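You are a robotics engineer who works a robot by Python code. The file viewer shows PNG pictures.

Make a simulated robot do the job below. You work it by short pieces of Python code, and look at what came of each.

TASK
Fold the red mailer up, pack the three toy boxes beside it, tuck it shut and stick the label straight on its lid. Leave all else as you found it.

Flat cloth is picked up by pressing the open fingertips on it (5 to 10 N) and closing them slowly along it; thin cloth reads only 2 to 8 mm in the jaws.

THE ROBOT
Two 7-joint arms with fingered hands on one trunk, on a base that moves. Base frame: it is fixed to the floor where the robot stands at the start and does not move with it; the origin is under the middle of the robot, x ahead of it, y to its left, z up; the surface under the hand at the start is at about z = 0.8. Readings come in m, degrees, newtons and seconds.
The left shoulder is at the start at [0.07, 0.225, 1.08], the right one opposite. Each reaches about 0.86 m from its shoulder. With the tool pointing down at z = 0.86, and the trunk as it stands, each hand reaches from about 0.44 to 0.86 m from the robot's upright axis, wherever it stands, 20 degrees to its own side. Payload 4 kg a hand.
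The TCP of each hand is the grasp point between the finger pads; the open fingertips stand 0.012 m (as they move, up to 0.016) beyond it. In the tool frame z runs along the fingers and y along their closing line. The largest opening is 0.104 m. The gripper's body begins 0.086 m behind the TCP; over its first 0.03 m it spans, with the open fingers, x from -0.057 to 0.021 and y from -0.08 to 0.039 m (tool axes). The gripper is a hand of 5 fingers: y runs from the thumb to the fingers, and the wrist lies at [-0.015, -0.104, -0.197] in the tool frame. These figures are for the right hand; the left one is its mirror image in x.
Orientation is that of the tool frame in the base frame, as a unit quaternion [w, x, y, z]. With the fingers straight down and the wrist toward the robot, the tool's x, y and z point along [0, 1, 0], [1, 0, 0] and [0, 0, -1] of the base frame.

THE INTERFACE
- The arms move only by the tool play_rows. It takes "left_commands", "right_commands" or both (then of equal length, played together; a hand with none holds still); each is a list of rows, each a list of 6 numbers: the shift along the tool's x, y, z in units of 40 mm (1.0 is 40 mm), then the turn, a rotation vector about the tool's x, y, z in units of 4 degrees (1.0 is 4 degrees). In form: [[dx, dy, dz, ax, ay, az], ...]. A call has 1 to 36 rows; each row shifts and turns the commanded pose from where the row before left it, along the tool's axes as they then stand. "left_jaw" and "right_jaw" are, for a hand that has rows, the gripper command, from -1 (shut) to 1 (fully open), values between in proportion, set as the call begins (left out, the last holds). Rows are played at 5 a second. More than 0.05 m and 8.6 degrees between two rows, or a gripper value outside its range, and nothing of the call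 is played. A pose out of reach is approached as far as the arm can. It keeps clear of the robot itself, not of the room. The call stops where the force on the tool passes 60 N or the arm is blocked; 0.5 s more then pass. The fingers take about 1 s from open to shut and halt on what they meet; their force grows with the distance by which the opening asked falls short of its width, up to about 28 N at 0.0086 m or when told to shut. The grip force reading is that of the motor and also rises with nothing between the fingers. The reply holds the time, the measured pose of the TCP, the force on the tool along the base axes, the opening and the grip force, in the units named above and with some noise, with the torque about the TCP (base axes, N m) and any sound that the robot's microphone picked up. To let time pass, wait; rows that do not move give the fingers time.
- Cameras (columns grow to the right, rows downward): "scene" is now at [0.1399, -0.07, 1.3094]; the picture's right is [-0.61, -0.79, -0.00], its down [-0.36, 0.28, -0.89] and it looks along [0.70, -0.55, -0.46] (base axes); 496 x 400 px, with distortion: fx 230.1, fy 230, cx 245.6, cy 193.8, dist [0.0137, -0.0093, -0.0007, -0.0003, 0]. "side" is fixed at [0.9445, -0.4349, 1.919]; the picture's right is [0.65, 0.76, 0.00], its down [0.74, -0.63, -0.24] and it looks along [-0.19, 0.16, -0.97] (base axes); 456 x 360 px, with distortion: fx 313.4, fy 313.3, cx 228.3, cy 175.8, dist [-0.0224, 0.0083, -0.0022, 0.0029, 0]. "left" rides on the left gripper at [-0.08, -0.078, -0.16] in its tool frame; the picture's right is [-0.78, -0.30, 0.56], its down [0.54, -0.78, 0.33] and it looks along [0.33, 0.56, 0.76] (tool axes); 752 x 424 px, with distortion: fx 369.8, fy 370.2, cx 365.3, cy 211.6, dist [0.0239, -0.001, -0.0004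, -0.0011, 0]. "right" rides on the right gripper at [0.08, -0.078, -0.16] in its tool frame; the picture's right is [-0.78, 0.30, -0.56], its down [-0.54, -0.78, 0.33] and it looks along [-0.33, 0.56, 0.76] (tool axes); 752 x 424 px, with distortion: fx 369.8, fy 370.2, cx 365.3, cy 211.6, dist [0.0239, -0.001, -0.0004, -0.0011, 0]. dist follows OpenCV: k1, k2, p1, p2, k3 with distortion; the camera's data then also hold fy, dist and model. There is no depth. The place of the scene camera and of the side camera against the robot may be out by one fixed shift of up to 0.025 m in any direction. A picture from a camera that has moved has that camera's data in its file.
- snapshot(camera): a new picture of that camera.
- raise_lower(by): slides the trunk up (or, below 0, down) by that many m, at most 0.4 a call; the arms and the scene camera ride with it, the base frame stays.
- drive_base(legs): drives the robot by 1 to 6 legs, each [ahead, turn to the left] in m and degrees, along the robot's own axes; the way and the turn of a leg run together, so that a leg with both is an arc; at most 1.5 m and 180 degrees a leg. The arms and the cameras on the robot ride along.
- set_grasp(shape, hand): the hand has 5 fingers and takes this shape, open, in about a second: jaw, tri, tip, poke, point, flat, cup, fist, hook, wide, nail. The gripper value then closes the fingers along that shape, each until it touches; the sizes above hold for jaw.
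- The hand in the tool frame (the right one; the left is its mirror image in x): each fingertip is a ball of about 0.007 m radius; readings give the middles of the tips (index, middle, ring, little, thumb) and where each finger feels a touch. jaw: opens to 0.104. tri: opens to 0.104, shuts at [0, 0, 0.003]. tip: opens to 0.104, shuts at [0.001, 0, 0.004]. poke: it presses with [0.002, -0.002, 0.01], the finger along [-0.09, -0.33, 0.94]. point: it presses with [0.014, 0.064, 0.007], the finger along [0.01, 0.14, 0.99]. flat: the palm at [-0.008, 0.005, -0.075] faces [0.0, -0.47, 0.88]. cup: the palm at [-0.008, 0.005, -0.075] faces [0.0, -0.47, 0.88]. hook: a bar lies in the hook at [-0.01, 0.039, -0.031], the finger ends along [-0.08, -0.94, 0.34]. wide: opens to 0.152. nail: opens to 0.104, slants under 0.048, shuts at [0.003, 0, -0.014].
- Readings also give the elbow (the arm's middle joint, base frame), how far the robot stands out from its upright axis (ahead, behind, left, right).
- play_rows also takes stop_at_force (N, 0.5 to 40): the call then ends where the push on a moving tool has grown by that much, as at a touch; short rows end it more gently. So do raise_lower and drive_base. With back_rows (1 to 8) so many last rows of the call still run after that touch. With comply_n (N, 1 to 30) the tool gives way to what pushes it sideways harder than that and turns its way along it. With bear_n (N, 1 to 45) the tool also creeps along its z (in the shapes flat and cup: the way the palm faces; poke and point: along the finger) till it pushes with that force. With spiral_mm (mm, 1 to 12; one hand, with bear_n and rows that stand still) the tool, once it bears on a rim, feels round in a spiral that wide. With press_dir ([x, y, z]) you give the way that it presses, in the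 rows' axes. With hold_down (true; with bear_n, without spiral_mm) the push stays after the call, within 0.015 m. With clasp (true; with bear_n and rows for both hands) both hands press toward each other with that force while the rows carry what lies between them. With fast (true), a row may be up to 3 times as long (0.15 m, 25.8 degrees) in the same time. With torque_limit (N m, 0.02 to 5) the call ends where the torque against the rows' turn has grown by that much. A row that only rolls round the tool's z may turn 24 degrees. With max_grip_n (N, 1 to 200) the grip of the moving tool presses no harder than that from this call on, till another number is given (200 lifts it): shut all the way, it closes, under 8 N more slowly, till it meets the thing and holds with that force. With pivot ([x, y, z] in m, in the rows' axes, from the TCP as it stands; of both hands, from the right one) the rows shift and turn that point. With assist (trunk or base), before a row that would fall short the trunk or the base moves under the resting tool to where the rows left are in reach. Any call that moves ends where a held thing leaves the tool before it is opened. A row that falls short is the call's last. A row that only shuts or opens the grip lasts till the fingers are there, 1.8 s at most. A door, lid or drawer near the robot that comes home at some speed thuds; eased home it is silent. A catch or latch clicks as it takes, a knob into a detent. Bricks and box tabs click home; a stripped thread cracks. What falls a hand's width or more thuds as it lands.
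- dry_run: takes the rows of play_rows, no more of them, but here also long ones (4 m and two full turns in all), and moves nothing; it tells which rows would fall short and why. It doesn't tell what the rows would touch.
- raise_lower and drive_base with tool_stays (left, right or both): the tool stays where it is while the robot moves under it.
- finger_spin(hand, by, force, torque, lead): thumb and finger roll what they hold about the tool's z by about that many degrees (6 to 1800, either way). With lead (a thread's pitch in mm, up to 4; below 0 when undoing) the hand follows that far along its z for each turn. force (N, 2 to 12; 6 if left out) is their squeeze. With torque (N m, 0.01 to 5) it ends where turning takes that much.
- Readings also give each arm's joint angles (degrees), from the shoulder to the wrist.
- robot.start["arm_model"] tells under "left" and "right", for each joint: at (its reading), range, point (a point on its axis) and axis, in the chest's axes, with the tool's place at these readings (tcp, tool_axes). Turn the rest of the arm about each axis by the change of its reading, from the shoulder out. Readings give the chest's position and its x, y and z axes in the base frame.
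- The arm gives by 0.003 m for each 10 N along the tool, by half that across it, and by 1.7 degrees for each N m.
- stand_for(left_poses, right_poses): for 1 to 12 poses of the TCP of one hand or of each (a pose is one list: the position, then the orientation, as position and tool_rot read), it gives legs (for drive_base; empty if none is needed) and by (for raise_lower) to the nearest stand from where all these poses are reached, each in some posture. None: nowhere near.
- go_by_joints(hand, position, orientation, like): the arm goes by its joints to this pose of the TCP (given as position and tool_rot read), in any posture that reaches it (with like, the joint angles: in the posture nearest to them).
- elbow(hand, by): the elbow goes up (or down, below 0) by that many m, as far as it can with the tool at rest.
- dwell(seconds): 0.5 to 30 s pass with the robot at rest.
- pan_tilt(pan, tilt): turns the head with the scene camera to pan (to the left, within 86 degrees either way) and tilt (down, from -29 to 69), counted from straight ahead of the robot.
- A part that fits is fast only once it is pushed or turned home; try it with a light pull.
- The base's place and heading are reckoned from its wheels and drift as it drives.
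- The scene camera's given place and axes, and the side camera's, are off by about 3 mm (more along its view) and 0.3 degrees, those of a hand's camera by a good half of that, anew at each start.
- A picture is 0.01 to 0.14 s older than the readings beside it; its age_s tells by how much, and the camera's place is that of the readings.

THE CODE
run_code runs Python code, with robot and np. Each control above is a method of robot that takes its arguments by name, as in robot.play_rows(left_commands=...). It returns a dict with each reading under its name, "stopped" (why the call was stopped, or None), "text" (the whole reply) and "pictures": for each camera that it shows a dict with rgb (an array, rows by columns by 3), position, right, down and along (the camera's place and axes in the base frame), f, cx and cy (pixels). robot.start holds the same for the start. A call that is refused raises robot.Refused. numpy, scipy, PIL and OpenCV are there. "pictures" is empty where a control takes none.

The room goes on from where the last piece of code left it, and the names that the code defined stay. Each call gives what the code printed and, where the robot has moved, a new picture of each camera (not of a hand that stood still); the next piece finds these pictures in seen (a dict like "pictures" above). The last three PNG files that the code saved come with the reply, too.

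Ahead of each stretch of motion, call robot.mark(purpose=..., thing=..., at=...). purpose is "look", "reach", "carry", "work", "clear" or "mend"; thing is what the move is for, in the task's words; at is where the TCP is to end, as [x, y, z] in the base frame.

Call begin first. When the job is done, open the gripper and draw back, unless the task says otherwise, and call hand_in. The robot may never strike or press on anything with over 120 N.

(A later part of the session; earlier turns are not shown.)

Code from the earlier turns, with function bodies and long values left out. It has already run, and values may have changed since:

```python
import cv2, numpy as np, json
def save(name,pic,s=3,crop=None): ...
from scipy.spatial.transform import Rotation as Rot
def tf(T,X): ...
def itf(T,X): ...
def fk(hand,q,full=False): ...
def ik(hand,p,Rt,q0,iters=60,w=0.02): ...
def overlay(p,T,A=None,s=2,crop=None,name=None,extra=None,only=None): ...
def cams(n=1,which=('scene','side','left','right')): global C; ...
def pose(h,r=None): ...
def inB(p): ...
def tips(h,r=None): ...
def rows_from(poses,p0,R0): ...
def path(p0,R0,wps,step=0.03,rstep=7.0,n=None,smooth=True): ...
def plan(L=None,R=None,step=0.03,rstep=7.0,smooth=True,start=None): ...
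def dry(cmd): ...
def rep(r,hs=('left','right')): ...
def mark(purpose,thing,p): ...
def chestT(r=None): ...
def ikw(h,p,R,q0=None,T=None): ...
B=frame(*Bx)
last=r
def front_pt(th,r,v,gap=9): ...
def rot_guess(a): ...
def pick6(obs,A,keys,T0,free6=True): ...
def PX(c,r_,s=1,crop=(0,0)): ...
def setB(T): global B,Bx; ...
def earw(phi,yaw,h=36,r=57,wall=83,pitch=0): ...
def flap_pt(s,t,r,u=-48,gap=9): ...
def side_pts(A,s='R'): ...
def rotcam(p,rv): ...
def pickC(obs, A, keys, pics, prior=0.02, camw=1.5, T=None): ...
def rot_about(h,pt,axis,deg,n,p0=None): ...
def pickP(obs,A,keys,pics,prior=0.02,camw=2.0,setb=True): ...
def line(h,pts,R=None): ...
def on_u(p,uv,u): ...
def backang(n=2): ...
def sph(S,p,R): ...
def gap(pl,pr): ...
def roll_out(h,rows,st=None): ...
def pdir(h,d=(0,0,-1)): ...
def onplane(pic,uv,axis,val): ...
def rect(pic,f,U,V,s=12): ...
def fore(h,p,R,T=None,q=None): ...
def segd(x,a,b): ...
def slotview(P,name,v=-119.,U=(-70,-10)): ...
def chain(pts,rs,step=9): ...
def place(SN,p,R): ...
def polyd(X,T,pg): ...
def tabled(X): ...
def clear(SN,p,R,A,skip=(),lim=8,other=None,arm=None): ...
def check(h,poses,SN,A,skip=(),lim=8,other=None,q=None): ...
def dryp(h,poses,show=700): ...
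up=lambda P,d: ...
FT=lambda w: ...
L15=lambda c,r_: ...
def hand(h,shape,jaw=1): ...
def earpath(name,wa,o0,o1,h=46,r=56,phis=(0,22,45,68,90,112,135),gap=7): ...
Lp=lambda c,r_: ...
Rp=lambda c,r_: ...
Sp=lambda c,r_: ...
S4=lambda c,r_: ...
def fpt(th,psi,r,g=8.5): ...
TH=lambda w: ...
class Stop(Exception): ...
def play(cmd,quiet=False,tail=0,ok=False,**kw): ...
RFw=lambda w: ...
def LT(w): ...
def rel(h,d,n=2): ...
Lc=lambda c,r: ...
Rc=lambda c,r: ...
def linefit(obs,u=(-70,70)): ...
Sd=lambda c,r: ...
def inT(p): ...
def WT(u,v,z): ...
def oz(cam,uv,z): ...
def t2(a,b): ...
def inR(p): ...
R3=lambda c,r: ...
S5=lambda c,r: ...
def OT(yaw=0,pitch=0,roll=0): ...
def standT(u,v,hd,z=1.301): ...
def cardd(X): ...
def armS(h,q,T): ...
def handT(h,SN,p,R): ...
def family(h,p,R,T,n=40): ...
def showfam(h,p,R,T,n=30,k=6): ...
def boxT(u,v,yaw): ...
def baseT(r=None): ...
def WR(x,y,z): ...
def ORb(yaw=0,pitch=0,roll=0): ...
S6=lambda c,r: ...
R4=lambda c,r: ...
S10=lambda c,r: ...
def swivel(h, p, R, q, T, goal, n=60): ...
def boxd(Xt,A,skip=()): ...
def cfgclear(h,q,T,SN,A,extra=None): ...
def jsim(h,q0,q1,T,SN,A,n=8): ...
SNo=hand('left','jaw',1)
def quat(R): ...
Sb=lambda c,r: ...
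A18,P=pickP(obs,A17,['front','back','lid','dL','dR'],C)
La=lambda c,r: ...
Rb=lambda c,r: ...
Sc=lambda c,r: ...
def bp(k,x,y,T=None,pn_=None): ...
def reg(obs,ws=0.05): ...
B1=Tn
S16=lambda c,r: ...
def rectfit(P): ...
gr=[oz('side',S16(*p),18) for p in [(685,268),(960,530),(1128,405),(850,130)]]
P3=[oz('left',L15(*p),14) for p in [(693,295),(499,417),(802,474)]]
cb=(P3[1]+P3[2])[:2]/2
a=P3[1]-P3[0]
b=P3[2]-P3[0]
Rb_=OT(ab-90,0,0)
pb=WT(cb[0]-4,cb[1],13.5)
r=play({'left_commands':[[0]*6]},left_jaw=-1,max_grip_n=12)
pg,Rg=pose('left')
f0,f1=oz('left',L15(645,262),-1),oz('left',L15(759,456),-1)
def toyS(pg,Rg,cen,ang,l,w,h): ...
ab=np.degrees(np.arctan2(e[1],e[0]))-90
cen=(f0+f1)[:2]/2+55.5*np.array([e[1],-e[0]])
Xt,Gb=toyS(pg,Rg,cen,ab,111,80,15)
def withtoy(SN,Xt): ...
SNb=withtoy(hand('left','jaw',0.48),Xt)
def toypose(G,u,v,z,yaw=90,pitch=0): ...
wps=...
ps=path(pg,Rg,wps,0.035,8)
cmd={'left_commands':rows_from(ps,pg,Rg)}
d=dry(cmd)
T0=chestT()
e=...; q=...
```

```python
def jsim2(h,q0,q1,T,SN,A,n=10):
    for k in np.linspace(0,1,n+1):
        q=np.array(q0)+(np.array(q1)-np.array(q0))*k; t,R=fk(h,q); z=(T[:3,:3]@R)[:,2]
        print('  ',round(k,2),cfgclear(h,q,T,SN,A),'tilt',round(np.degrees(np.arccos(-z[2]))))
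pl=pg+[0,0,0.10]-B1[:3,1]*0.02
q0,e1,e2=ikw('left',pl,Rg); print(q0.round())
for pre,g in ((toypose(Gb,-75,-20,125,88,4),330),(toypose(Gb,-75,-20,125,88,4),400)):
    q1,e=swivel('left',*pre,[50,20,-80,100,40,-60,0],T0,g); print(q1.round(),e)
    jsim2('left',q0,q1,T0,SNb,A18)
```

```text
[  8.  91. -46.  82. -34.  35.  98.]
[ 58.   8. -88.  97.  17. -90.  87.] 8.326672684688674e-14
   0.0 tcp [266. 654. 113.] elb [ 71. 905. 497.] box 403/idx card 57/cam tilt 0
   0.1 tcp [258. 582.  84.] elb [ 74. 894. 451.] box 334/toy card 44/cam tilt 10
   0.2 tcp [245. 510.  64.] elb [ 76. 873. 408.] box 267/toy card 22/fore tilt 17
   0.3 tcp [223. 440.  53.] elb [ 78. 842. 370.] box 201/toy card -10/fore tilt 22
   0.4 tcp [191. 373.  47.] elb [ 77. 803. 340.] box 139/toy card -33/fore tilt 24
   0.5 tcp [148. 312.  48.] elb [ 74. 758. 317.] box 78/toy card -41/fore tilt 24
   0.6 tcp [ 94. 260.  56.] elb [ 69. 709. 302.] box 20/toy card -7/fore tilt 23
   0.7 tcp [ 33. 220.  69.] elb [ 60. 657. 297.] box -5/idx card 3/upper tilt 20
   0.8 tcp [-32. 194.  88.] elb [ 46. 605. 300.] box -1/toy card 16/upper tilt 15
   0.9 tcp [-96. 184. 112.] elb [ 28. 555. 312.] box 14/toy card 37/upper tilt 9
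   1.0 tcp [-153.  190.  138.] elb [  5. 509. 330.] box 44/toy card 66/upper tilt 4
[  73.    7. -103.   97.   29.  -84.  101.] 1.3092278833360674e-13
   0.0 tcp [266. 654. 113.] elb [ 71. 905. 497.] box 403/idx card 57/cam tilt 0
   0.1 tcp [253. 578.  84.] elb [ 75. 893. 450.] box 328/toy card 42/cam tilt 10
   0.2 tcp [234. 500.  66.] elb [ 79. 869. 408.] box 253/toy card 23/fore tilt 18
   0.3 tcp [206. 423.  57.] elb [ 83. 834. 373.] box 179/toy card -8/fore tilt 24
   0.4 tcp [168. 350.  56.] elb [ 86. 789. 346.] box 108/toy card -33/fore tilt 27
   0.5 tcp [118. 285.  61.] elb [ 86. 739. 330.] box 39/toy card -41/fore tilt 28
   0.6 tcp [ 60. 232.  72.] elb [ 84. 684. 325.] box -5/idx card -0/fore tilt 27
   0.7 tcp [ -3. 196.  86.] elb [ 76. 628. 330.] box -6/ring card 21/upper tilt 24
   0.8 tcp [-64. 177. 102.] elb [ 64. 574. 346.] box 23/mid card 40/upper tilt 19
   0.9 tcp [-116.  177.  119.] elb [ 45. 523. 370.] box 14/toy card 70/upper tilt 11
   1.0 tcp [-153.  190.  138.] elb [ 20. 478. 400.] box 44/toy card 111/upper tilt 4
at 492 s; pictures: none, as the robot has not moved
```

```python
wps=[(pg+[0,0,0.08]-B1[:3,1]*0.012,Rg),(WT(255,560,190),OT(-96,0,0)),(WT(185,430,215),OT(-112,0,0)),(WT(20,360,190),OT(-128,0,3)),toypose(Gb,-95,80,125,0,10),toypose(Gb,-45,-42,100,0,12),toypose(Gb,-12,-50,72,0,9),toypose(Gb,-5,-50,35,0,4),toypose(Gb,-2,-50,10,0,0)]
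ps=path(pg,Rg,wps,0.035,8); cmd={'left_commands':rows_from(ps,pg,Rg)}; d=dry(cmd)
q=np.array(last['left_joint angles']); T0=chestT()
for p,R in ps:
    q,e1,e2=ikw('left',p,R,q); ql,e=swivel('left',p,R,q,T0,armS('left',q,T0)[2][3][2]-70)
    print(q.round().astype(int),cfgclear('left',q,T0,SNb,A18,),'| low',cfgclear('left',ql,T0,SNb,A18).split('card')[1],'|',clear(SNb,p,R,A18,('base',),12))
```

```text
dry 27 : every row is in reach
left fingertips at the last pose, as now bent (base frame): [[0.504, -0.475, 0.818], [0.517, -0.486, 0.818], [0.53, -0.495, 0.822], [0.544, -0.503, 0.835], [0.566, -0.409, 0.819]]
[  7  83 -48  73 -32  35  89] tcp [266. 671.  50.] elb [ 71. 898. 450.] box 421/toy card 66/fore | low  23/fore | 
[  8  88 -49  79 -32  35  93] tcp [266. 664.  83.] elb [ 72. 902. 477.] box 415/idx card 58/cam | low  52/fore | 
[ 10  90 -48  82 -35  36  97] tcp [265. 653. 113.] elb [ 72. 904. 493.] box 402/idx card 59/cam | low  59/cam | 
[ 13  91 -44  85 -42  40 104] tcp [263. 631. 142.] elb [ 72. 904. 498.] box 378/idx card 68/cam | low  68/cam | 
[ 17  89 -41  86 -52  44 113] tcp [260. 602. 167.] elb [ 74. 901. 490.] box 349/idx card 83/cam | low  83/cam | 
[ 23  85 -39  87 -61  50 120] tcp [257. 571. 186.] elb [ 79. 892. 472.] box 321/idx card 95/cam | low  90/fore | 
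[ 30  81 -41  87 -67  55 123] tcp [250. 542. 196.] elb [ 86. 877. 454.] box 292/idx card 102/cam | low  75/upper | 
[ 38  77 -45  88 -71  58 126] tcp [237. 509. 204.] elb [ 94. 858. 442.] box 257/idx card 100/toy | low  60/upper | 
[ 45  73 -51  89 -73  60 128] tcp [219. 476. 210.] elb [102. 838. 435.] box 219/idx card 87/toy | low  52/upper | 
[ 51  70 -56  90 -75  61 130] tcp [199. 446. 214.] elb [110. 817. 432.] box 184/idx card 76/toy | low  49/upper | 
[ 56  68 -62  91 -75  60 130] tcp [178. 424. 215.] elb [115. 801. 432.] box 156/idx card 68/toy | low  49/upper | 
[ 59  67 -66  94 -76  58 132] tcp [151. 408. 213.] elb [118. 793. 434.] box 130/mid card 62/toy | low  51/upper | 
[ 61  66 -70  99 -78  56 135] tcp [118. 395. 209.] elb [120. 785. 435.] box 106/ring card 60/toy | low  51/upper | 
[ 62  64 -73 103 -81  54 138] tcp [ 83. 384. 203.] elb [122. 776. 433.] box 87/lit card 67/toy | low  49/upper | 
[ 63  61 -75 107 -85  52 142] tcp [ 48. 373. 196.] elb [123. 763. 427.] box 76/toy card 81/thumb | low  43/upper | 
[ 62  58 -75 109 -89  52 145] tcp [ 17. 358. 189.] elb [123. 745. 416.] box 79/toy card 90/fore | low  32/upper | 
[ 58  53 -73 110 -96  53 148] tcp [-12. 342. 178.] elb [118. 726. 395.] box 84/toy card 79/fore | low  13/upper | 
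[  51   47  -67  110 -104   56  149] tcp [-41. 324. 164.] elb [105. 706. 361.] box 70/toy card 47/upper | low  -1/upper | 
[  44   40  -61  109 -111   61  147] tcp [-67. 305. 149.] elb [ 81. 685. 320.] box 57/toy card 10/upper | low  15/upper | 
[  40   32  -56  106 -117   65  144] tcp [-89. 282. 138.] elb [ 53. 662. 288.] box 45/toy card 3/upper | low  45/upper | 
[  38   25  -53  101 -122   68  143] tcp [-107.  254.  131.] elb [ 27. 635. 269.] box 38/toy card 16/upper | low  97/upper | 
[  39   19  -54   96 -125   68  142] tcp [-124.  221.  126.] elb [  8. 603. 263.] box 32/toy card 30/upper | low  137/upper | 
[  42   14  -56   89 -126   65  142] tcp [-139.  188.  120.] elb [ -5. 573. 268.] box 22/toy card 44/upper | low  144/upper | 
[  45   10  -60   81 -125   61  141] tcp [-146.  159.  111.] elb [-11. 547. 279.] box 15/toy card 55/upper | low  150/upper | 
[  51    7  -66   68 -114   55  136] tcp [-132.  134.   90.] elb [ -9. 520. 303.] box 12/toy card 65/upper | low  150/upper | front/toy:12
[  55    4  -72   55 -102   51  128] tcp [-125.  126.   58.] elb [-17. 500. 317.] box 12/mid card 79/upper | low  149/upper | 
[ 56  -3 -75  36 -88  51 114] tcp [-121.  122.   23.] elb [-47. 471. 325.] box -2/wrist card 113/upper | low  153/upper | lid/wrist:-2 tuck/wrist:-2 iR/mid:10 table/toy:10
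at 492 s; pictures: scene, side
```

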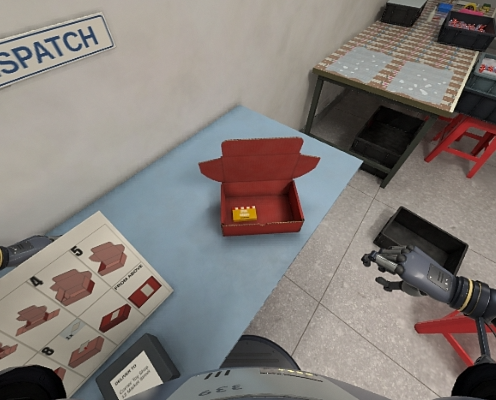

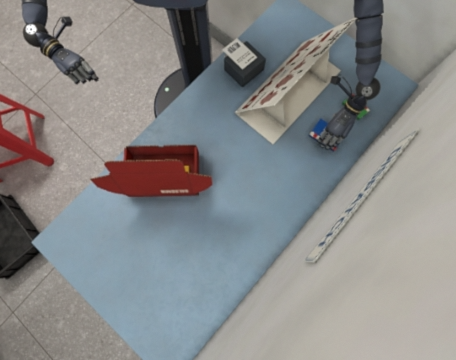

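```python
def track(h,poses,q,T):
    for p,R in poses: q,e=swivel(h,p,R,q,T,armS(h,q,T)[2][3][2],n=1); q,e1,e2=ik(h,itf(T,p),T[:3,:3].T@R,q,30,0.0)
    return q
q0=np.array([17,89,-41,86,-52,44,113.])
for pre,g in ((toypose(Gb,-95,60,135,0,10),450),(toypose(Gb,-95,60,135,0,10),500),(toypose(Gb,-110,120,160,0,10),500)):
    q1,e=swivel('left',*pre,[80,40,-110,100,-70,50,120],T0,g); print(q1.round(),e)
    jsim2('left',q0,q1,T0,SNb,A18,8)
```

```text
[  80.   34. -107.  105. -103.   33.  163.] 4.205336100044299e-13
   0.0 tcp [264. 602. 166.] elb [ 74. 901. 489.] box 351/idx card 83/cam tilt 0
   0.12 tcp [222. 556. 131.] elb [ 81. 884. 454.] box 295/idx card 43/cam tilt 4
   0.25 tcp [177. 501. 110.] elb [ 90. 858. 424.] box 231/idx card 5/cam tilt 7
   0.38 tcp [127. 444. 100.] elb [100. 823. 403.] box 162/toy card -10/cam tilt 8
   0.5 tcp [ 76. 390. 102.] elb [109. 781. 392.] box 91/toy card 12/cam tilt 8
   0.62 tcp [ 25. 343. 111.] elb [116. 736. 391.] box 38/toy card 12/fore tilt 7
   0.75 tcp [-24. 306. 124.] elb [120. 688. 401.] box 30/toy card 41/fore tilt 5
   0.88 tcp [-69. 281. 136.] elb [119. 642. 421.] box 41/toy card 74/fore tilt 5
   1.0 tcp [-105.  267.  147.] elb [113. 598. 450.] box 55/toy card 108/fore tilt 10
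[  91.   30. -121.  105. -100.   22.  167.] 2.2814087040042835e-13
   0.0 tcp [264. 602. 166.] elb [ 74. 901. 489.] box 351/idx card 83/cam tilt 0
   0.12 tcp [221. 550. 129.] elb [ 82. 882. 451.] box 289/idx card 40/cam tilt 4
   0.25 tcp [172. 486. 107.] elb [ 93. 851. 422.] box 217/idx card -2/cam tilt 8
   0.38 tcp [118. 422. 101.] elb [104. 811. 403.] box 140/toy card -3/cam tilt 10
   0.5 tcp [ 62. 364. 106.] elb [114. 764. 397.] box 64/toy card 8/fore tilt 10
   0.62 tcp [  7. 318. 118.] elb [122. 713. 405.] box 29/toy card 22/fore tilt 9
   0.75 tcp [-43. 287. 131.] elb [124. 663. 426.] box 34/toy card 58/fore tilt 7
   0.88 tcp [-82. 271. 141.] elb [120. 615. 458.] box 43/toy card 95/fore tilt 7
   1.0 tcp [-105.  267.  147.] elb [108. 574. 500.] box 55/toy card 135/fore tilt 10
[  91.   43. -117.  114.  -96.   28.  158.] 2.0955000055363632e-13
   0.0 tcp [264. 602. 166.] elb [ 74. 901. 489.] box 351/idx card 83/cam tilt 0
   0.12 tcp [223. 555. 139.] elb [ 81. 886. 460.] box 294/idx card 45/cam tilt 3
   0.25 tcp [178. 502. 125.] elb [ 90. 863. 437.] box 230/idx card 11/cam tilt 6
   0.38 tcp [130. 448. 122.] elb [101. 833. 423.] box 166/mid card 1/cam tilt 7
   0.5 tcp [ 81. 399. 128.] elb [113. 797. 418.] box 108/lit card 16/palm tilt 8
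   0.62 tcp [ 33. 361. 139.] elb [123. 758. 423.] box 71/toy card 32/wrist tilt 7
   0.75 tcp [-10. 334. 152.] elb [130. 719. 439.] box 62/toy card 58/fore tilt 6
   0.88 tcp [-46. 321. 164.] elb [133. 681. 465.] box 70/toy card 89/fore tilt 7
   1.0 tcp [-71. 318. 172.] elb [131. 648. 500.] box 82/toy card 121/fore tilt 10
at 492 s; pictures: none, as the robot has not moved
```

```python
pfin=toypose(Gb,-4,-50,2.5,0,0)
mark('carry','blue toy box',pfin[0])
wps=[(pg+[0,0,0.08]-B1[:3,1]*0.012,Rg),(WT(258,560,200),OT(-98,0,0)),(WT(195,420,240),OT(-118,0,0)),(WT(95,345,250),OT(-134,0,0))]
cmd=plan(L=wps,step=0.038,rstep=8); d=dry(cmd); assert 'every row' in d['text']
r=play(cmd); print(cfgclear('left',r['left_joint angles'],chestT(),SNb,A18))
p,R=pose('left')
wps=[(WT(-20,300,235),OT(-142,0,4)),toypose(Gb,-80,45,160,-4,10),toypose(Gb,-48,-42,102,0,12)]
ps=path(p,R,wps,0.035,8); cmd={'left_commands':rows_from(ps,p,R)}; d=dry(cmd)
q=np.array(last['left_joint angles']); T0=chestT()
for p,R in ps:
    q,e1,e2=ikw('left',p,R,q); ql,e=swivel('left',p,R,q,T0,armS('left',q,T0)[2][3][2]-70)
    print(q.round().astype(int),cfgclear('left',q,T0,SNb,A18,),'| low',cfgclear('left',ql,T0,SNb,A18).split('card')[1],'|',clear(SNb,p,R,A18,('base',),12))
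```

```text
dry 14 : every row is in reach
left fingertips at the last pose, as now bent (base frame): [[0.685, -0.224, 1.045], [0.699, -0.234, 1.045], [0.713, -0.242, 1.049], [0.727, -0.248, 1.062], [0.741, -0.153, 1.046]]
t 495.3 stopped: None base [0.1754, 0.0042, -41.8] chest z 1.3039
  > left_touch: [[-0.0062, 0.0428, 0.0035], [0.0116, 0.0426, 0.0039], [0.0267, 0.0418, 0.0006], -, [0.0002, -0.0372, 0.003]]
  > left joints allow a turn about the tool's z of: [310.0, -30.0]
  > stops so far: 1, the hardest at 64 N
  left tcp [-26.4 260.5 247.8] F [-0.2 -0.1 -1.1] w 0.073 g 11.4 idx [-29.4 213.4 244.6] thumb [-28.9 302.8 245.1] q [ 53  47 -44  91 -86  82 129] elb [-279.  517.  374.]
tcp [ 92. 344. 249.] elb [110. 704. 372.] box 55/toy card 58/upper
dry 11 : every row is in reach
left fingertips at the last pose, as now bent (base frame): [[0.475, -0.438, 0.909], [0.487, -0.449, 0.912], [0.499, -0.458, 0.919], [0.51, -0.463, 0.935], [0.537, -0.373, 0.911]]
[ 60  50 -57  95 -82  74 131] tcp [ 60. 334. 247.] elb [120. 706. 397.] box 48/toy card 85/upper | low  16/upper | 
[ 65  49 -66  98 -81  68 133] tcp [ 30. 323. 244.] elb [124. 696. 413.] box 51/toy card 101/upper | low  30/upper | 
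[ 69  48 -73 101 -81  63 135] tcp [  1. 311. 239.] elb [126. 682. 423.] box 53/toy card 111/upper | low  39/upper | 
[ 71  45 -78 102 -83  60 137] tcp [-25. 298. 234.] elb [125. 665. 427.] box 59/lit card 115/upper | low  43/upper | 
[ 71  42 -80 103 -88  57 142] tcp [-51. 285. 221.] elb [121. 648. 421.] box 67/lit card 109/upper | low  38/upper | 
[ 67  38 -79 104 -95  56 146] tcp [-75. 271. 202.] elb [112. 632. 401.] box 76/lit card 88/upper | low  21/upper | 
[  61   33  -74  102 -103   58  147] tcp [-96. 256. 182.] elb [ 94. 617. 368.] box 82/lit card 54/upper | low  11/upper | 
[  54   28  -68  100 -111   62  147] tcp [-112.  237.  165.] elb [ 69. 603. 331.] box 70/toy card 25/upper | low  30/upper | 
[  48   21  -63   95 -118   64  146] tcp [-126.  215.  148.] elb [ 39. 587. 301.] box 52/toy card 22/upper | low  65/upper | 
[  46   16  -61   90 -122   64  144] tcp [-139.  190.  131.] elb [ 12. 570. 284.] box 33/toy card 37/upper | low  130/upper | 
[  46   11  -61   83 -125   61  143] tcp [-148.  163.  114.] elb [ -7. 550. 281.] box 18/toy card 52/upper | low  150/upper |
at 495 s; pictures: scene, left, side
```

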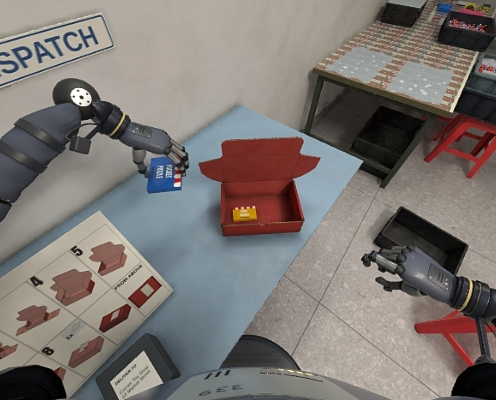

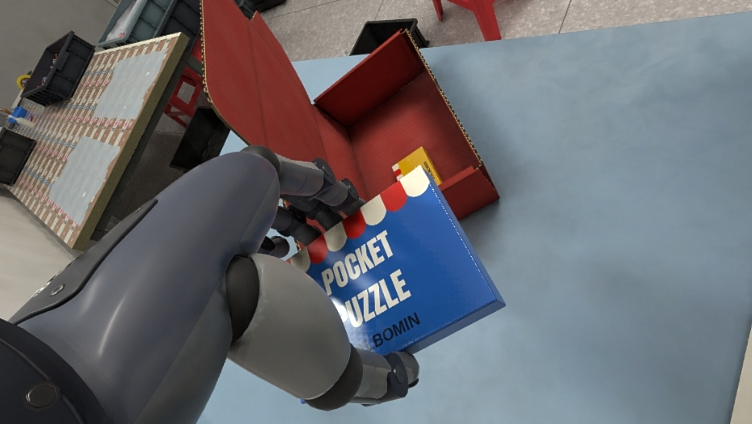

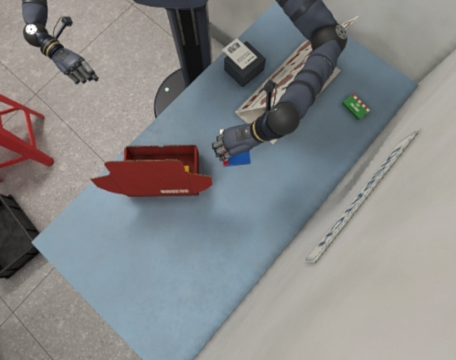

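```python
for pre,g in ((toypose(Gb,-75,-25,125,-4,10),420),(toypose(Gb,-90,-20,135,-4,10),420)):
    q1,e=swivel('left',*pre,[70,25,-95,95,-90,50,140],T0,g); print(q1.round(),e)
    jsim2('left',last['left_joint angles'],q1,T0,SNb,A18,8)
```

```text
[  76.   19. -101.   90.  -99.   38.  156.] 5.483043537296121e-13
   0.0 tcp [ 92. 344. 249.] elb [110. 704. 372.] box 55/toy card 58/upper tilt 0
   0.12 tcp [ 62. 311. 234.] elb [109. 680. 372.] box 22/toy card 58/upper tilt 1
   0.25 tcp [ 30. 281. 220.] elb [106. 657. 374.] box 13/toy card 60/upper tilt 1
   0.38 tcp [ -4. 256. 206.] elb [103. 633. 377.] box 7/lit card 63/upper tilt 2
   0.5 tcp [-37. 235. 193.] elb [ 98. 611. 383.] box 14/lit card 69/upper tilt 3
   0.62 tcp [-70. 218. 180.] elb [ 93. 588. 390.] box 29/palm card 76/upper tilt 5
   0.75 tcp [-100.  206.  166.] elb [ 86. 567. 399.] box 46/palm card 86/upper tilt 6
   0.88 tcp [-129.  198.  152.] elb [ 79. 546. 409.] box 55/toy card 97/upper tilt 8
   1.0 tcp [-153.  194.  137.] elb [ 70. 527. 420.] box 43/toy card 109/upper tilt 10
[  75.   21.  -99.   95. -103.   40.  160.] 2.077037090527612e-13
   0.0 tcp [ 92. 344. 249.] elb [110. 704. 372.] box 55/toy card 58/upper tilt 0
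   0.12 tcp [ 62. 313. 235.] elb [109. 682. 372.] box 24/toy card 58/upper tilt 1
   0.25 tcp [ 30. 285. 222.] elb [107. 660. 374.] box 16/toy card 61/upper tilt 2
   0.38 tcp [ -3. 261. 210.] elb [104. 637. 378.] box 10/lit card 64/upper tilt 3
   0.5 tcp [-37. 241. 198.] elb [101. 616. 384.] box 19/lit card 70/upper tilt 4
   0.62 tcp [-70. 226. 187.] elb [ 96. 595. 391.] box 35/lit card 77/upper tilt 6
   0.75 tcp [-102.  216.  174.] elb [ 90. 574. 399.] box 54/palm card 86/upper tilt 7
   0.88 tcp [-132.  210.  161.] elb [ 84. 555. 409.] box 66/toy card 96/upper tilt 9
   1.0 tcp [-160.  209.  147.] elb [ 76. 537. 420.] box 55/toy card 108/upper tilt 10
at 495 s; pictures: none, as the robot has not moved
```

```python
for pre,g in ((toypose(Gb,-125,20,150,-4,10),440),(toypose(Gb,-110,45,160,-6,8),450)):
    q1,e=swivel('left',*pre,[70,25,-95,95,-90,50,140],T0,g); print(q1.round(),e)
    jsim2('left',last['left_joint angles'],q1,T0,SNb,A18,8)
```

```text
[  79.   29. -103.  107. -107.   39.  167.] 2.5816508892170294e-13
   0.0 tcp [ 92. 344. 249.] elb [110. 704. 372.] box 55/toy card 58/upper tilt 0
   0.12 tcp [ 63. 317. 239.] elb [111. 686. 376.] box 29/toy card 62/upper tilt 2
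   0.25 tcp [ 33. 294. 229.] elb [111. 669. 381.] box 20/toy card 67/upper tilt 4
   0.38 tcp [  0. 275. 220.] elb [111. 651. 388.] box 22/lit card 74/upper tilt 5
   0.5 tcp [-32. 261. 210.] elb [110. 634. 396.] box 34/lit card 82/upper tilt 7
   0.62 tcp [-65. 252. 199.] elb [109. 618. 405.] box 54/lit card 92/upper tilt 8
   0.75 tcp [-97. 249. 188.] elb [107. 602. 416.] box 77/lit card 102/upper tilt 9
   0.88 tcp [-127.  252.  175.] elb [105. 588. 427.] box 84/toy card 111/fore tilt 10
   1.0 tcp [-154.  262.  162.] elb [102. 574. 440.] box 75/toy card 118/fore tilt 10
[  80.   33. -102.  105.  -95.   40.  154.] 2.0758176148827667e-13
   0.0 tcp [ 92. 344. 249.] elb [110. 704. 372.] box 55/toy card 58/upper tilt 0
   0.12 tcp [ 64. 319. 242.] elb [112. 688. 377.] box 33/toy card 64/upper tilt 1
   0.25 tcp [ 35. 297. 235.] elb [113. 672. 384.] box 24/toy card 71/upper tilt 3
   0.38 tcp [  5. 280. 227.] elb [114. 657. 393.] box 24/lit card 79/upper tilt 4
   0.5 tcp [-25. 268. 218.] elb [114. 642. 402.] box 35/lit card 88/upper tilt 5
   0.62 tcp [-54. 260. 208.] elb [114. 628. 412.] box 51/lit card 99/upper tilt 6
   0.75 tcp [-80. 258. 198.] elb [113. 615. 424.] box 69/lit card 109/fore tilt 7
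   0.88 tcp [-104.  260.  185.] elb [112. 602. 437.] box 89/lit card 116/fore tilt 8
   1.0 tcp [-125.  267.  172.] elb [110. 590. 450.] box 83/toy card 123/fore tilt 8
at 495 s; pictures: none, as the robot has not moved
```

```python
pre=toypose(Gb,-110,45,160,-6,8); q1,e=swivel('left',*pre,[70,25,-95,95,-90,50,140],T0,450)
r=robot.go_by_joints(hand='left',position=[float(x) for x in pre[0]],orientation=quat(pre[1]),like=[float(x) for x in q1]); rep(r,('left',))
print(cfgclear('left',r['left_joint angles'],chestT(),SNb,A18))
assert not r['stopped'] and inT(r['left_elbow'])[2]>425
cams(3,('left','scene'))
overlay(C['left'],B,A18,1.5,None,'a.png',only=['front','back','sL','sR','iR','lid'])
p,R=pose('left')
wps=[toypose(Gb,-50,-42,104,0,12),toypose(Gb,-14,-50,72,0,9),toypose(Gb,-8,-50,35,0,4),toypose(Gb,-7,-50,9,0,0)]
ps=path(p,R,wps,0.025,8); cmd={'left_commands':rows_from(ps,p,R)}; d=dry(cmd)
for p,R in ps: print(inB(p),clear(SNb,p,R,A18,('base',),14))
```

```text
t 497.5 stopped: None base [0.1754, 0.0042, -41.8] chest z 1.3018
  > left_touch: [[-0.0059, 0.043, 0.0042], [0.0106, 0.0425, 0.0038], [0.0266, 0.0419, -0.0007], -, [-0.0001, -0.036, 0.0031]]
  > stops so far: 1, the hardest at 64 N
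  left tcp [-116.8   48.2  171.9] F [-0.8 -0.4 -0.7] w 0.0729 g 12.7 idx [-128.2    2.4  166.9] thumb [-111.    90.2  170.1] q [ 78  33 -99 105 -96  42 154] elb [-196.  442.  441.]
tcp [-126.  268.  171.] elb [110. 593. 440.] box 82/toy card 117/fore
dry 10 : every row is in reach
left fingertips at the last pose, as now bent (base frame): [[0.502, -0.472, 0.819], [0.515, -0.484, 0.819], [0.528, -0.494, 0.823], [0.541, -0.501, 0.836], [0.564, -0.408, 0.82]]
[-104.6   27.   163.2] 
[-92.5   8.1 153.3] 
[-80.7  -8.7 142.3] 
[-69.5 -23.7 130.4] 
[-59.  -37.2 117.9] 
[-43.1 -45.8 104.6] front/toy:5
[-23.6 -47.3  89.2] front/toy:10
[-16.6 -47.4  68.9] sR/mid:13 iR/mid:13
[-13.3 -47.3  45.1] tuck/wrist:12 sR/mid:11 iR/mid:11
[-11.7 -47.3  22. ] lid/wrist:3 tuck/wrist:3 iR/mid:10 table/toy:9
at 498 s; pictures: scene, left, side, a.png
```

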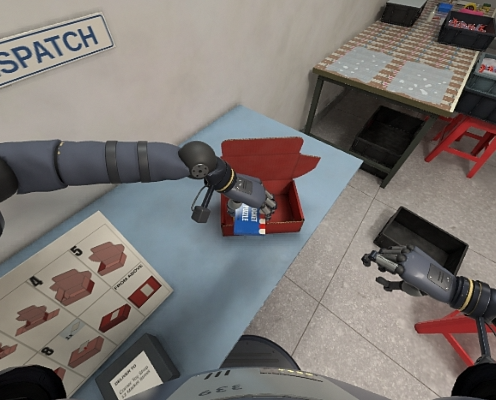

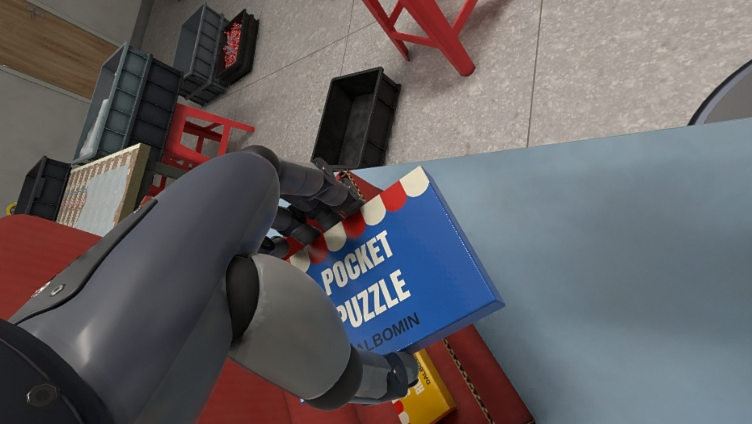

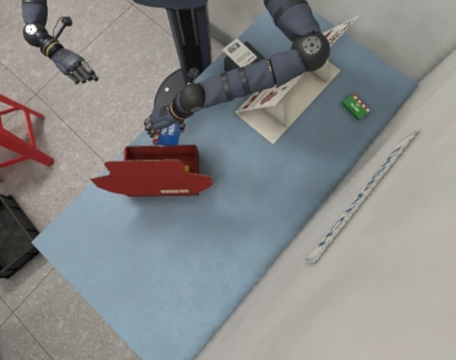

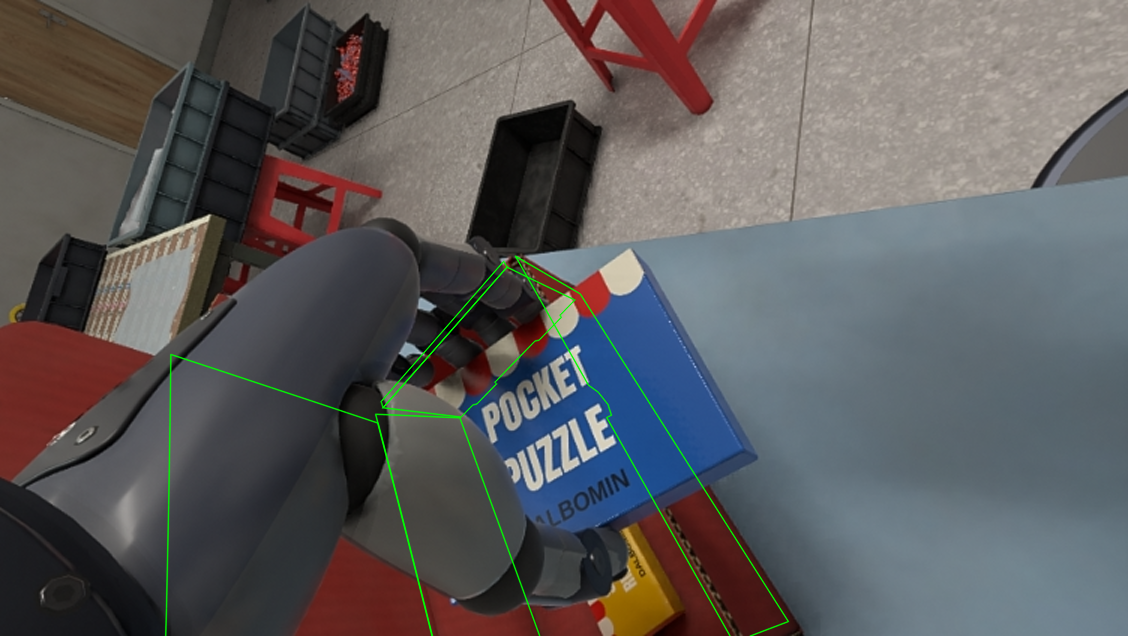

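```python
wps=[toypose(Gb,-50,-42,113,0,12),toypose(Gb,-16,-50,76,0,9),toypose(Gb,-10,-50,35,0,4),toypose(Gb,-9,-50,10,0,0)]
cmd=plan(L=wps,step=0.025,rstep=8); d=dry(cmd); assert 'every row' in d['text']
r=play(cmd); print(cfgclear('left',r['left_joint angles'],chestT(),SNb,A18))
r=play(rel('left',(0,0,-9),2),ok=True,stop_at_force=1.5)
cams(3,('left','scene'))
overlay(C['scene'],B,A18,6,(190,130,330,250),'a.png',only=['front','back','sL','sR','lid'])
```

```text
dry 10 : every row is in reach
left fingertips at the last pose, as now bent (base frame): [[0.501, -0.471, 0.82], [0.513, -0.483, 0.82], [0.526, -0.492, 0.824], [0.54, -0.5, 0.837], [0.562, -0.407, 0.821]]
t 500.2 stopped: None base [0.1754, 0.0042, -41.8] chest z 1.3018
  > left_touch: [[-0.006, 0.0428, 0.0034], [0.0112, 0.0424, 0.0042], [0.0265, 0.0419, 0.0001], -, [-0.0004, -0.0371, 0.0023]]
  > left joints allow a turn about the tool's z of: [10.0, -20.0]
  > stops so far: 1, the hardest at 64 N
  left tcp [-12.7 -47.4  22.1] F [ 0.4 -0.5 -0.1] w 0.0729 g 12.2 idx [-20.1 -94.   19. ] thumb [-11.3  -5.   19.3] q [ 60  -1 -88  39 -76  46 115] elb [-203.  254.  338.]
tcp [-126.  127.   21.] elb [-33. 472. 336.] box 4/toy card 106/upper
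t 501.4 stopped: stopped in row 2 (left hand): the force on the tool changed by as much as was asked; the commanded pose now lies on the row's line, as far along as the tool got base [0.1754, 0.0042, -41.8] chest z 1.3018
  > left_touch: [[-0.0057, 0.0427, 0.0047], [0.011, 0.0432, 0.0042], [0.027, 0.0421, 0.0001], -, [-0.0001, -0.038, 0.0029]]
  > left joints allow a turn about the tool's z of: [10.0, -20.0]
  > stops so far: 1, the hardest at 64 N
  > stopped in row 2 (left hand): the force on the tool changed by as much as was asked; the commanded pose now lies on the row's line, as far along as the tool got
  left tcp [-13.4 -47.9  14.3] F [-0.2 -0.4  1.5] w 0.0729 g 12.2 idx [-20.7 -94.6  11.2] thumb [-12.1  -5.5  11.5] q [ 59  -2 -87  37 -76  46 114] elb [-206.  251.  334.]
at 501 s; pictures: scene, left, side, a.png
```

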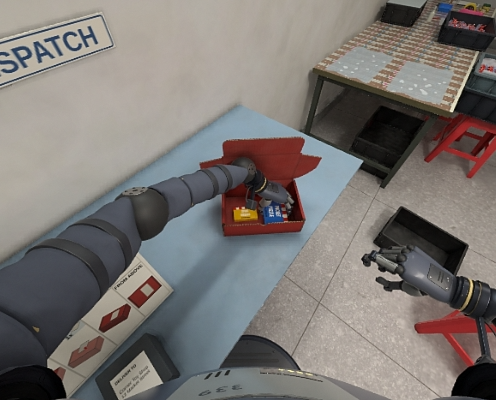

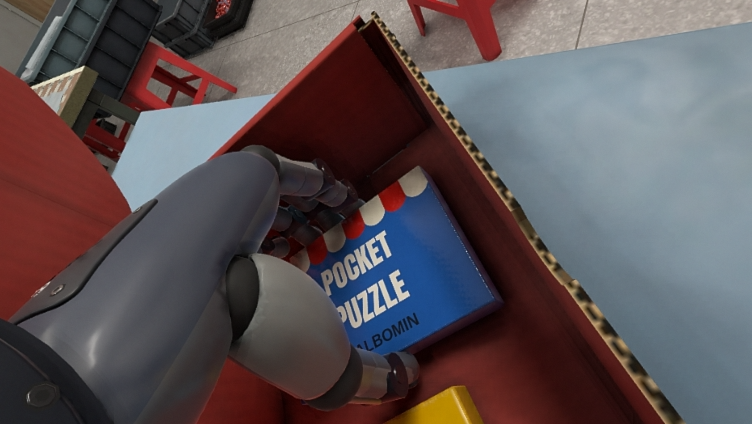

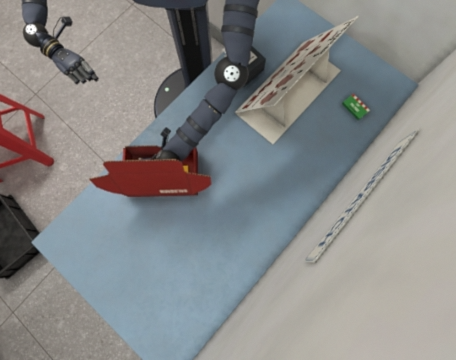

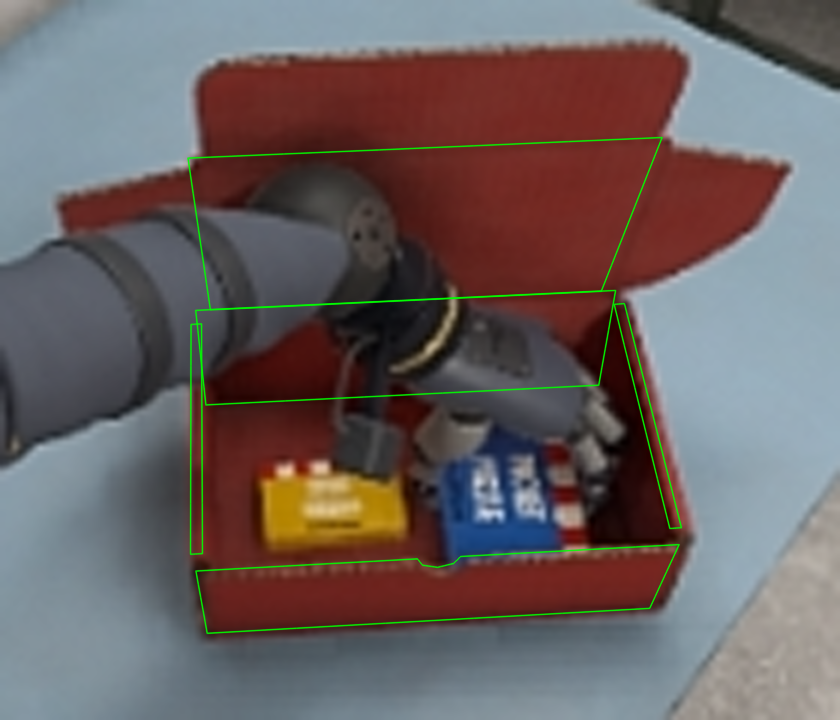

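```python
pout=toypose(Gb,-62,-35,122,0,12)
SNm=hand('left','jaw',0.7)
cg,ag,_,_=rectfit(gr); cg=cg+np.array([-1.4,2]); print(cg,ag)
Rg_=OT(ag-90,-3,4); pgr=WT(cg[0]-4,cg[1],14)
qg,e=swivel('left',pgr+[0,0,0.05],Rg_,[20,82,-70,55,-10,50,55],T0,462); print(qg.round(),e)
for g0 in (300,360):
    q0,e=swivel('left',*pout,last['left_joint angles'],T0,g0); print('out',q0.round(),e)
    for pm,Rm,g in ((WT(60,440,385),OT(-125,5,0),520),):
        qm,e=swivel('left',pm,Rm,[60,75,-55,100,-70,70,130],T0,g); print(qm.round(),e)
        jsim2('left',q0,qm,T0,SNm,A18,8)
print('to green'); jsim2('left',qm,qg,T0,SNm,A18,10)
```

```text
[283.  836.2] -9.2
[-45.  84.  -3.  55. -20.  57.  57.] 0.011383895922454198
out [  50.   15.  -67.   89. -122.   60.  149.] 1.716587549445839e-13
[100.  77. -89. 113. -57.  66. 139.] 1.3597399555105182e-13
   0.0 tcp [-152.  178.  134.] elb [ 18. 555. 300.] box 43/idx card 40/upper tilt 12
   0.12 tcp [-100.  200.  157.] elb [ 57. 574. 335.] box 54/palm card 33/upper tilt 12
   0.25 tcp [-53. 226. 186.] elb [ 89. 599. 372.] box 34/lit card 59/upper tilt 12
   0.38 tcp [-12. 257. 218.] elb [113. 630. 409.] box 24/lit card 95/upper tilt 11
   0.5 tcp [ 21. 292. 252.] elb [129. 665. 444.] box 26/lit card 132/upper tilt 10
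   0.62 tcp [ 45. 329. 286.] elb [136. 706. 474.] box 65/lit card 139/thumb tilt 8
   0.75 tcp [ 59. 367. 321.] elb [134. 748. 498.] box 114/lit card 111/thumb tilt 6
   0.88 tcp [ 64. 404. 354.] elb [126. 792. 513.] box 162/ring card 103/thumb tilt 2
   1.0 tcp [ 60. 440. 385.] elb [111. 835. 520.] box 208/ring card 113/thumb tilt 5
out [  63.   18.  -85.   89. -113.   48.  157.] 3.64275408404521e-13
[100.  77. -89. 113. -57.  66. 139.] 1.3597399555105182e-13
   0.0 tcp [-152.  178.  134.] elb [ 52. 540. 360.] box 43/idx card 58/upper tilt 12
   0.12 tcp [-96. 202. 157.] elb [ 82. 566. 388.] box 50/lit card 76/upper tilt 11
   0.25 tcp [-48. 229. 186.] elb [106. 597. 417.] box 28/lit card 103/upper tilt 10
   0.38 tcp [ -7. 260. 218.] elb [123. 632. 445.] box 17/lit card 129/fore tilt 9
   0.5 tcp [ 24. 294. 252.] elb [133. 671. 469.] box 23/lit card 157/fore tilt 8
   0.62 tcp [ 46. 330. 287.] elb [137. 711. 490.] box 67/lit card 136/thumb tilt 6
   0.75 tcp [ 58. 367. 321.] elb [134. 753. 506.] box 115/lit card 110/thumb tilt 3
   0.88 tcp [ 63. 404. 354.] elb [125. 795. 516.] box 162/ring card 102/thumb tilt 2
   1.0 tcp [ 60. 440. 385.] elb [111. 835. 520.] box 208/ring card 113/thumb tilt 5
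to green
   0.0 tcp [ 60. 440. 385.] elb [111. 835. 520.] box 208/ring card 113/thumb tilt 5
   0.1 tcp [ 81. 441. 353.] elb [110. 838. 499.] box 202/ring card 78/thumb tilt 10
   0.2 tcp [105. 449. 317.] elb [107. 844. 481.] box 196/ring card 47/thumb tilt 14
   0.3 tcp [130. 466. 277.] elb [101. 854. 465.] box 193/ring card 45/thumb tilt 17
   0.4 tcp [156. 493. 234.] elb [ 93. 865. 454.] box 213/ring card 56/idx tilt 19
   0.5 tcp [181. 530. 192.] elb [ 85. 877. 447.] box 253/ring card 58/idx tilt 19
   0.6 tcp [205. 576. 152.] elb [ 77. 889. 444.] box 307/mid card 69/cam tilt 17
   0.7 tcp [226. 633. 117.] elb [ 69. 901. 444.] box 370/idx card 69/cam tilt 14
   0.8 tcp [245. 696.  90.] elb [ 62. 911. 448.] box 438/idx card 75/cam tilt 9
   0.9 tcp [263. 765.  72.] elb [ 57. 919. 455.] box 502/idx card 79/fore tilt 3
   1.0 tcp [279. 836.  64.] elb [ 53. 925. 462.] box 543/upper card 81/fore tilt 5
at 501 s; pictures: none, as the robot has not moved
```

```python
def jmin(h,q0,q1,T,SN,A,n=14):
    b=c=1e9
    for k in np.linspace(0,1,n+1):
        q=np.array(q0)+(np.array(q1)-np.array(q0))*k; X,r,P=armS(h,q,T); t,R=fk(h,q); Xh,rh,N=handT(h,SN,tf(T,t),T[:3,:3]@R)
        Xa=np.r_[X,Xh]; ra=np.r_[r,rh]; b=min(b,(boxd(Xa,A)-ra).min()); c=min(c,(cardd(Xa)-ra).min())
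    return round(b),round(c)
pout=toypose(Gb,-72,-25,128,0,12)
q0s=[swivel('left',*pout,last['left_joint angles'],T0,g0)[0] for g0 in (300,360)]
qg,e=swivel('left',pgr+[0,0,0.05],Rg_,[30,85,-90,55,0,50,50],T0,464); print(qg.round(),e)
for pm_,o,g in (((60,440,385),(-125,5,0),520),((70,490,400),(-115,5,0),520),((100,520,400),(-110,5,0),520),((110,500,370),(-110,5,0),500),((60,500,420),(-115,5,0),520),((130,560,400),(-105,0,0),520)):
    qm,e=swivel('left',WT(*pm_),OT(*o),[60,80,-55,100,-60,60,130],T0,g); print(pm_,qm.round(),round(e,1),[jmin('left',q0,qm,T0,SNm,A18) for q0 in q0s],jmin('left',qm,qg,T0,SNm,A18))
```

```text
[-14.  88. -43.  54.  -8.  57.  52.] 1.4191406704399572
(60, 440, 385) [100.  77. -89. 113. -57.  66. 139.] 0.0 [(33, 27), (26, 55)] (197, 38)
(70, 490, 400) [ 133.   87. -118.  119.  -58.   66.  146.] 0.1 [(21, 32), (17, 55)] (244, 39)
(100, 520, 400) [ 58.  94. -43. 117. -57.  67. 143.] 0.0 [(34, 17), (29, 53)] (279, 51)
(110, 500, 370) [ 52.  90. -41. 115. -62.  65. 143.] 0.4 [(37, 15), (31, 44)] (256, 39)
(60, 500, 420) [ 125.   88. -105.  121.  -58.   70.  149.] 0.3 [(21, 30), (16, 55)] (255, 39)
(130, 560, 400) [ 73.  97. -57. 114. -60.  73. 144.] 0.0 [(28, 22), (22, 55)] (312, 64)
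at 501 s; pictures: none, as the robot has not moved
```

```python
mark('reach','green toy box',pgr)
cmd=plan(L=[toypose(Gb,-11,-50,35,0,4),toypose(Gb,-24,-48,78,0,9),pout],step=0.028,rstep=8)
cmd['left_commands']=[[0]*6]*2+cmd['left_commands']
r=play(cmd,left_jaw=0.68); print(cfgclear('left',r['left_joint angles'],chestT(),SNm,A18))
T0=chestT()
pm,Rm=WT(62,445,392),OT(-125,5,0)
qm,e=swivel('left',pm,Rm,[60,80,-55,100,-60,60,130],T0,520)
c1=jmin('left',r['left_joint angles'],qm,T0,SNm,A18); print(qm.round(),c1); assert min(c1)>15
r=robot.go_by_joints(hand='left',position=[float(x) for x in pm],orientation=quat(Rm),like=[float(x) for x in qm]); rep(r,('left',)); assert not r['stopped']
T0=chestT(); qg,e=swivel('left',pgr+[0,0,0.05],Rg_,[30,85,-90,55,0,50,50],T0,463)
c2=jmin('left',r['left_joint angles'],qg,T0,SNm,A18); print(qg.round(),c2); assert min(c2)>25
r=robot.go_by_joints(hand='left',position=[float(x) for x in pgr+[0,0,0.05]],orientation=quat(Rg_),like=[float(x) for x in qg]); rep(r,('left',))
print(cfgclear('left',r['left_joint angles'],chestT(),SNm,A18))
cams(3)
overlay(C['left'],None,None,1.5,None,'a.png',extra=[WT(*p) for p in gr])
```

```text
t 504.2 stopped: None base [0.1754, 0.0042, -41.8] chest z 1.3031
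  > left joints allow a turn about the tool's z of: [360.0, 0.0]
  > stops so far: 1, the hardest at 64 N
  left tcp [-79.  -23.5 141. ] F [-0.4 -0.3 -0.8] w 0.0868 g 0.0 idx [-85.1 -74.8 135.3] thumb [-77.   29.5 138.7] q [  75   20 -100   93 -108   38  165] elb [-175.  374.  418.]
tcp [-153.  191.  142.] elb [ 72. 530. 418.] box 51/idx card 106/upper
[101.  77. -88. 113. -56.  68. 139.] (19, 105)
t 506.8 stopped: None base [0.1754, 0.0042, -41.8] chest z 1.305
  > stops so far: 1, the hardest at 64 N
  left tcp [-120.7  305.6  392.3] F [ 0.2 -0.4  0.3] w 0.0868 g 0.1 idx [-115.3  253.9  392.3] thumb [-131.9  357.   385.2] q [ 95  77 -82 113 -58  68 140] elb [-376.  611.  515.]
[-27.  86. -27.  54. -12.  57.  53.] (203, 43)
t 511.4 stopped: None base [0.1753, 0.0042, -41.8] chest z 1.3024
  > stops so far: 1, the hardest at 64 N
  left tcp [-260.1  732.1   63.7] F [-0.7 -0.1  0.1] w 0.0868 g 0.0 idx [-232.4  688.7   56.4] thumb [-293.   773.7   63.7] q [-23  88 -34  55  -7  57  51] elb [-460.  627.  476.]
tcp [279. 836.  64.] elb [ 65. 910. 476.] box 542/upper card 83/cam
at 511 s; pictures: scene, left, side, a.png
```

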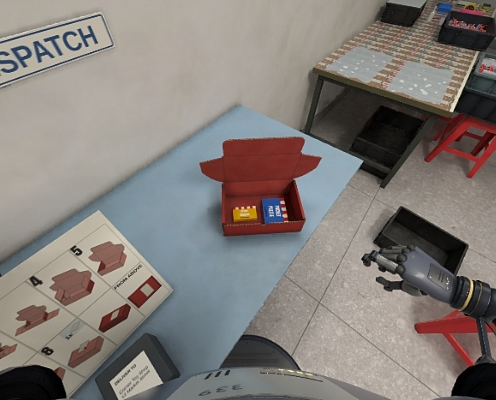

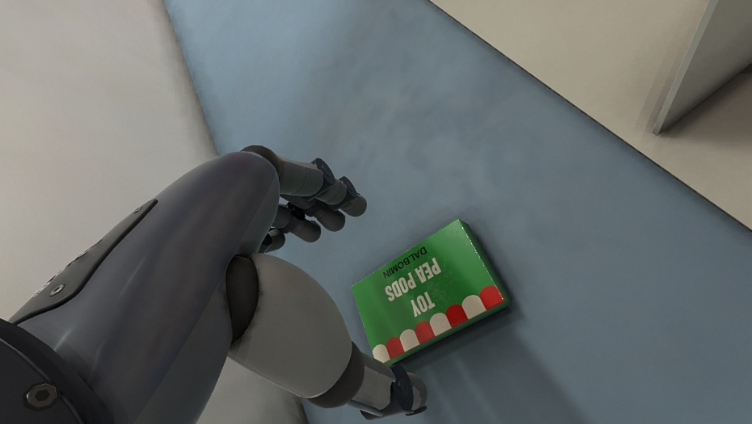

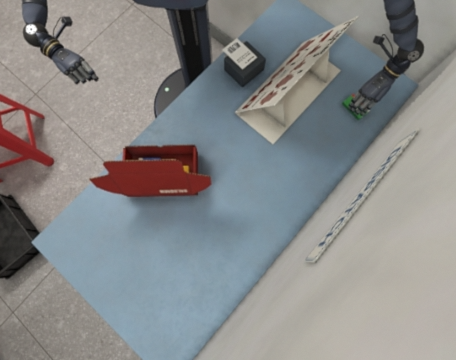

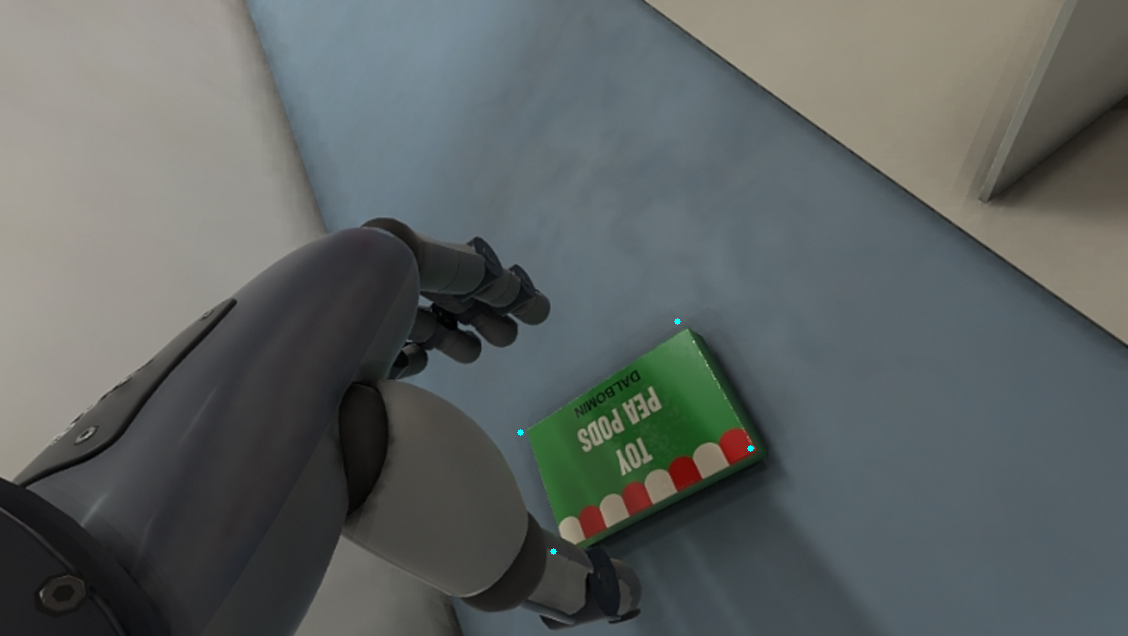

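```python
for z in (14,18):
    P3=[oz('left',L15(*p),z) for p in [(688,328),(526,430),(758,452)]]; print(z,P3,np.linalg.norm(P3[1]-P3[0]).round(1),np.linalg.norm(P3[2]-P3[0]).round(1))
print('foot',oz('left',L15(767,461),-1),oz('left',L15(700,340),-1))
P3=[oz('left',L15(*p),16) for p in [(688,328),(526,430),(758,452)]]
cg=(P3[1]+P3[2])[:2]/2; a=P3[1]-P3[0]; b=P3[2]-P3[0]; ag=(np.degrees(np.arctan2(a[1],a[0]))+np.degrees(np.arctan2(b[1],b[0]))-90)/2; print(cg,ag)
Rg_=OT(ag-90,-1,6); pgr=WT(cg[0]-3,cg[1],13.5); T0=chestT()
for g in (380,400,420): q,e=swivel('left',pgr,Rg_,last['left_joint angles'],T0,g); print(q.round(),round(e,1),cfgclear('left',q,T0,SNm,A18))
cmd=plan(L=[(pgr+[0,0,0.02],Rg_),(pgr,Rg_)],step=0.018); d=dry(cmd)
```

```text
14 [array([233.7, 816.3,  14. ]), array([323.3, 800.4,  14. ]), array([242.4, 870.7,  14. ])] 91.0 55.1
18 [array([233.1, 818.3,  18. ]), array([320.9, 802.6,  18. ]), array([241.6, 871.6,  18. ])] 89.2 54.0
foot [244.8 871.7  -1. ] [235.3 816.9  -1. ]
[282.05 836.3 ] -9.591023464032595
[-20.  69.  -6.  44. -44.  65.  58.] 0.0 tcp [279. 836.  14.] elb [ 29. 919. 380.] box 542/upper card 15/fore
[-16.  74. -23.  44. -29.  61.  53.] 0.0 tcp [279. 836.  14.] elb [ 43. 914. 400.] box 542/upper card 29/fore
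[  0.  79. -55.  44.  -9.  59.  46.] 0.0 tcp [279. 836.  14.] elb [ 61. 901. 420.] box 542/upper card 44/fore
dry 3 : every row is in reach
left fingertips at the last pose, as now bent (base frame): [[0.818, 0.274, 0.809], [0.835, 0.274, 0.811], [0.85, 0.273, 0.817], [0.863, 0.274, 0.833], [0.825, 0.377, 0.813]]
at 511 s; pictures: scene, side
```

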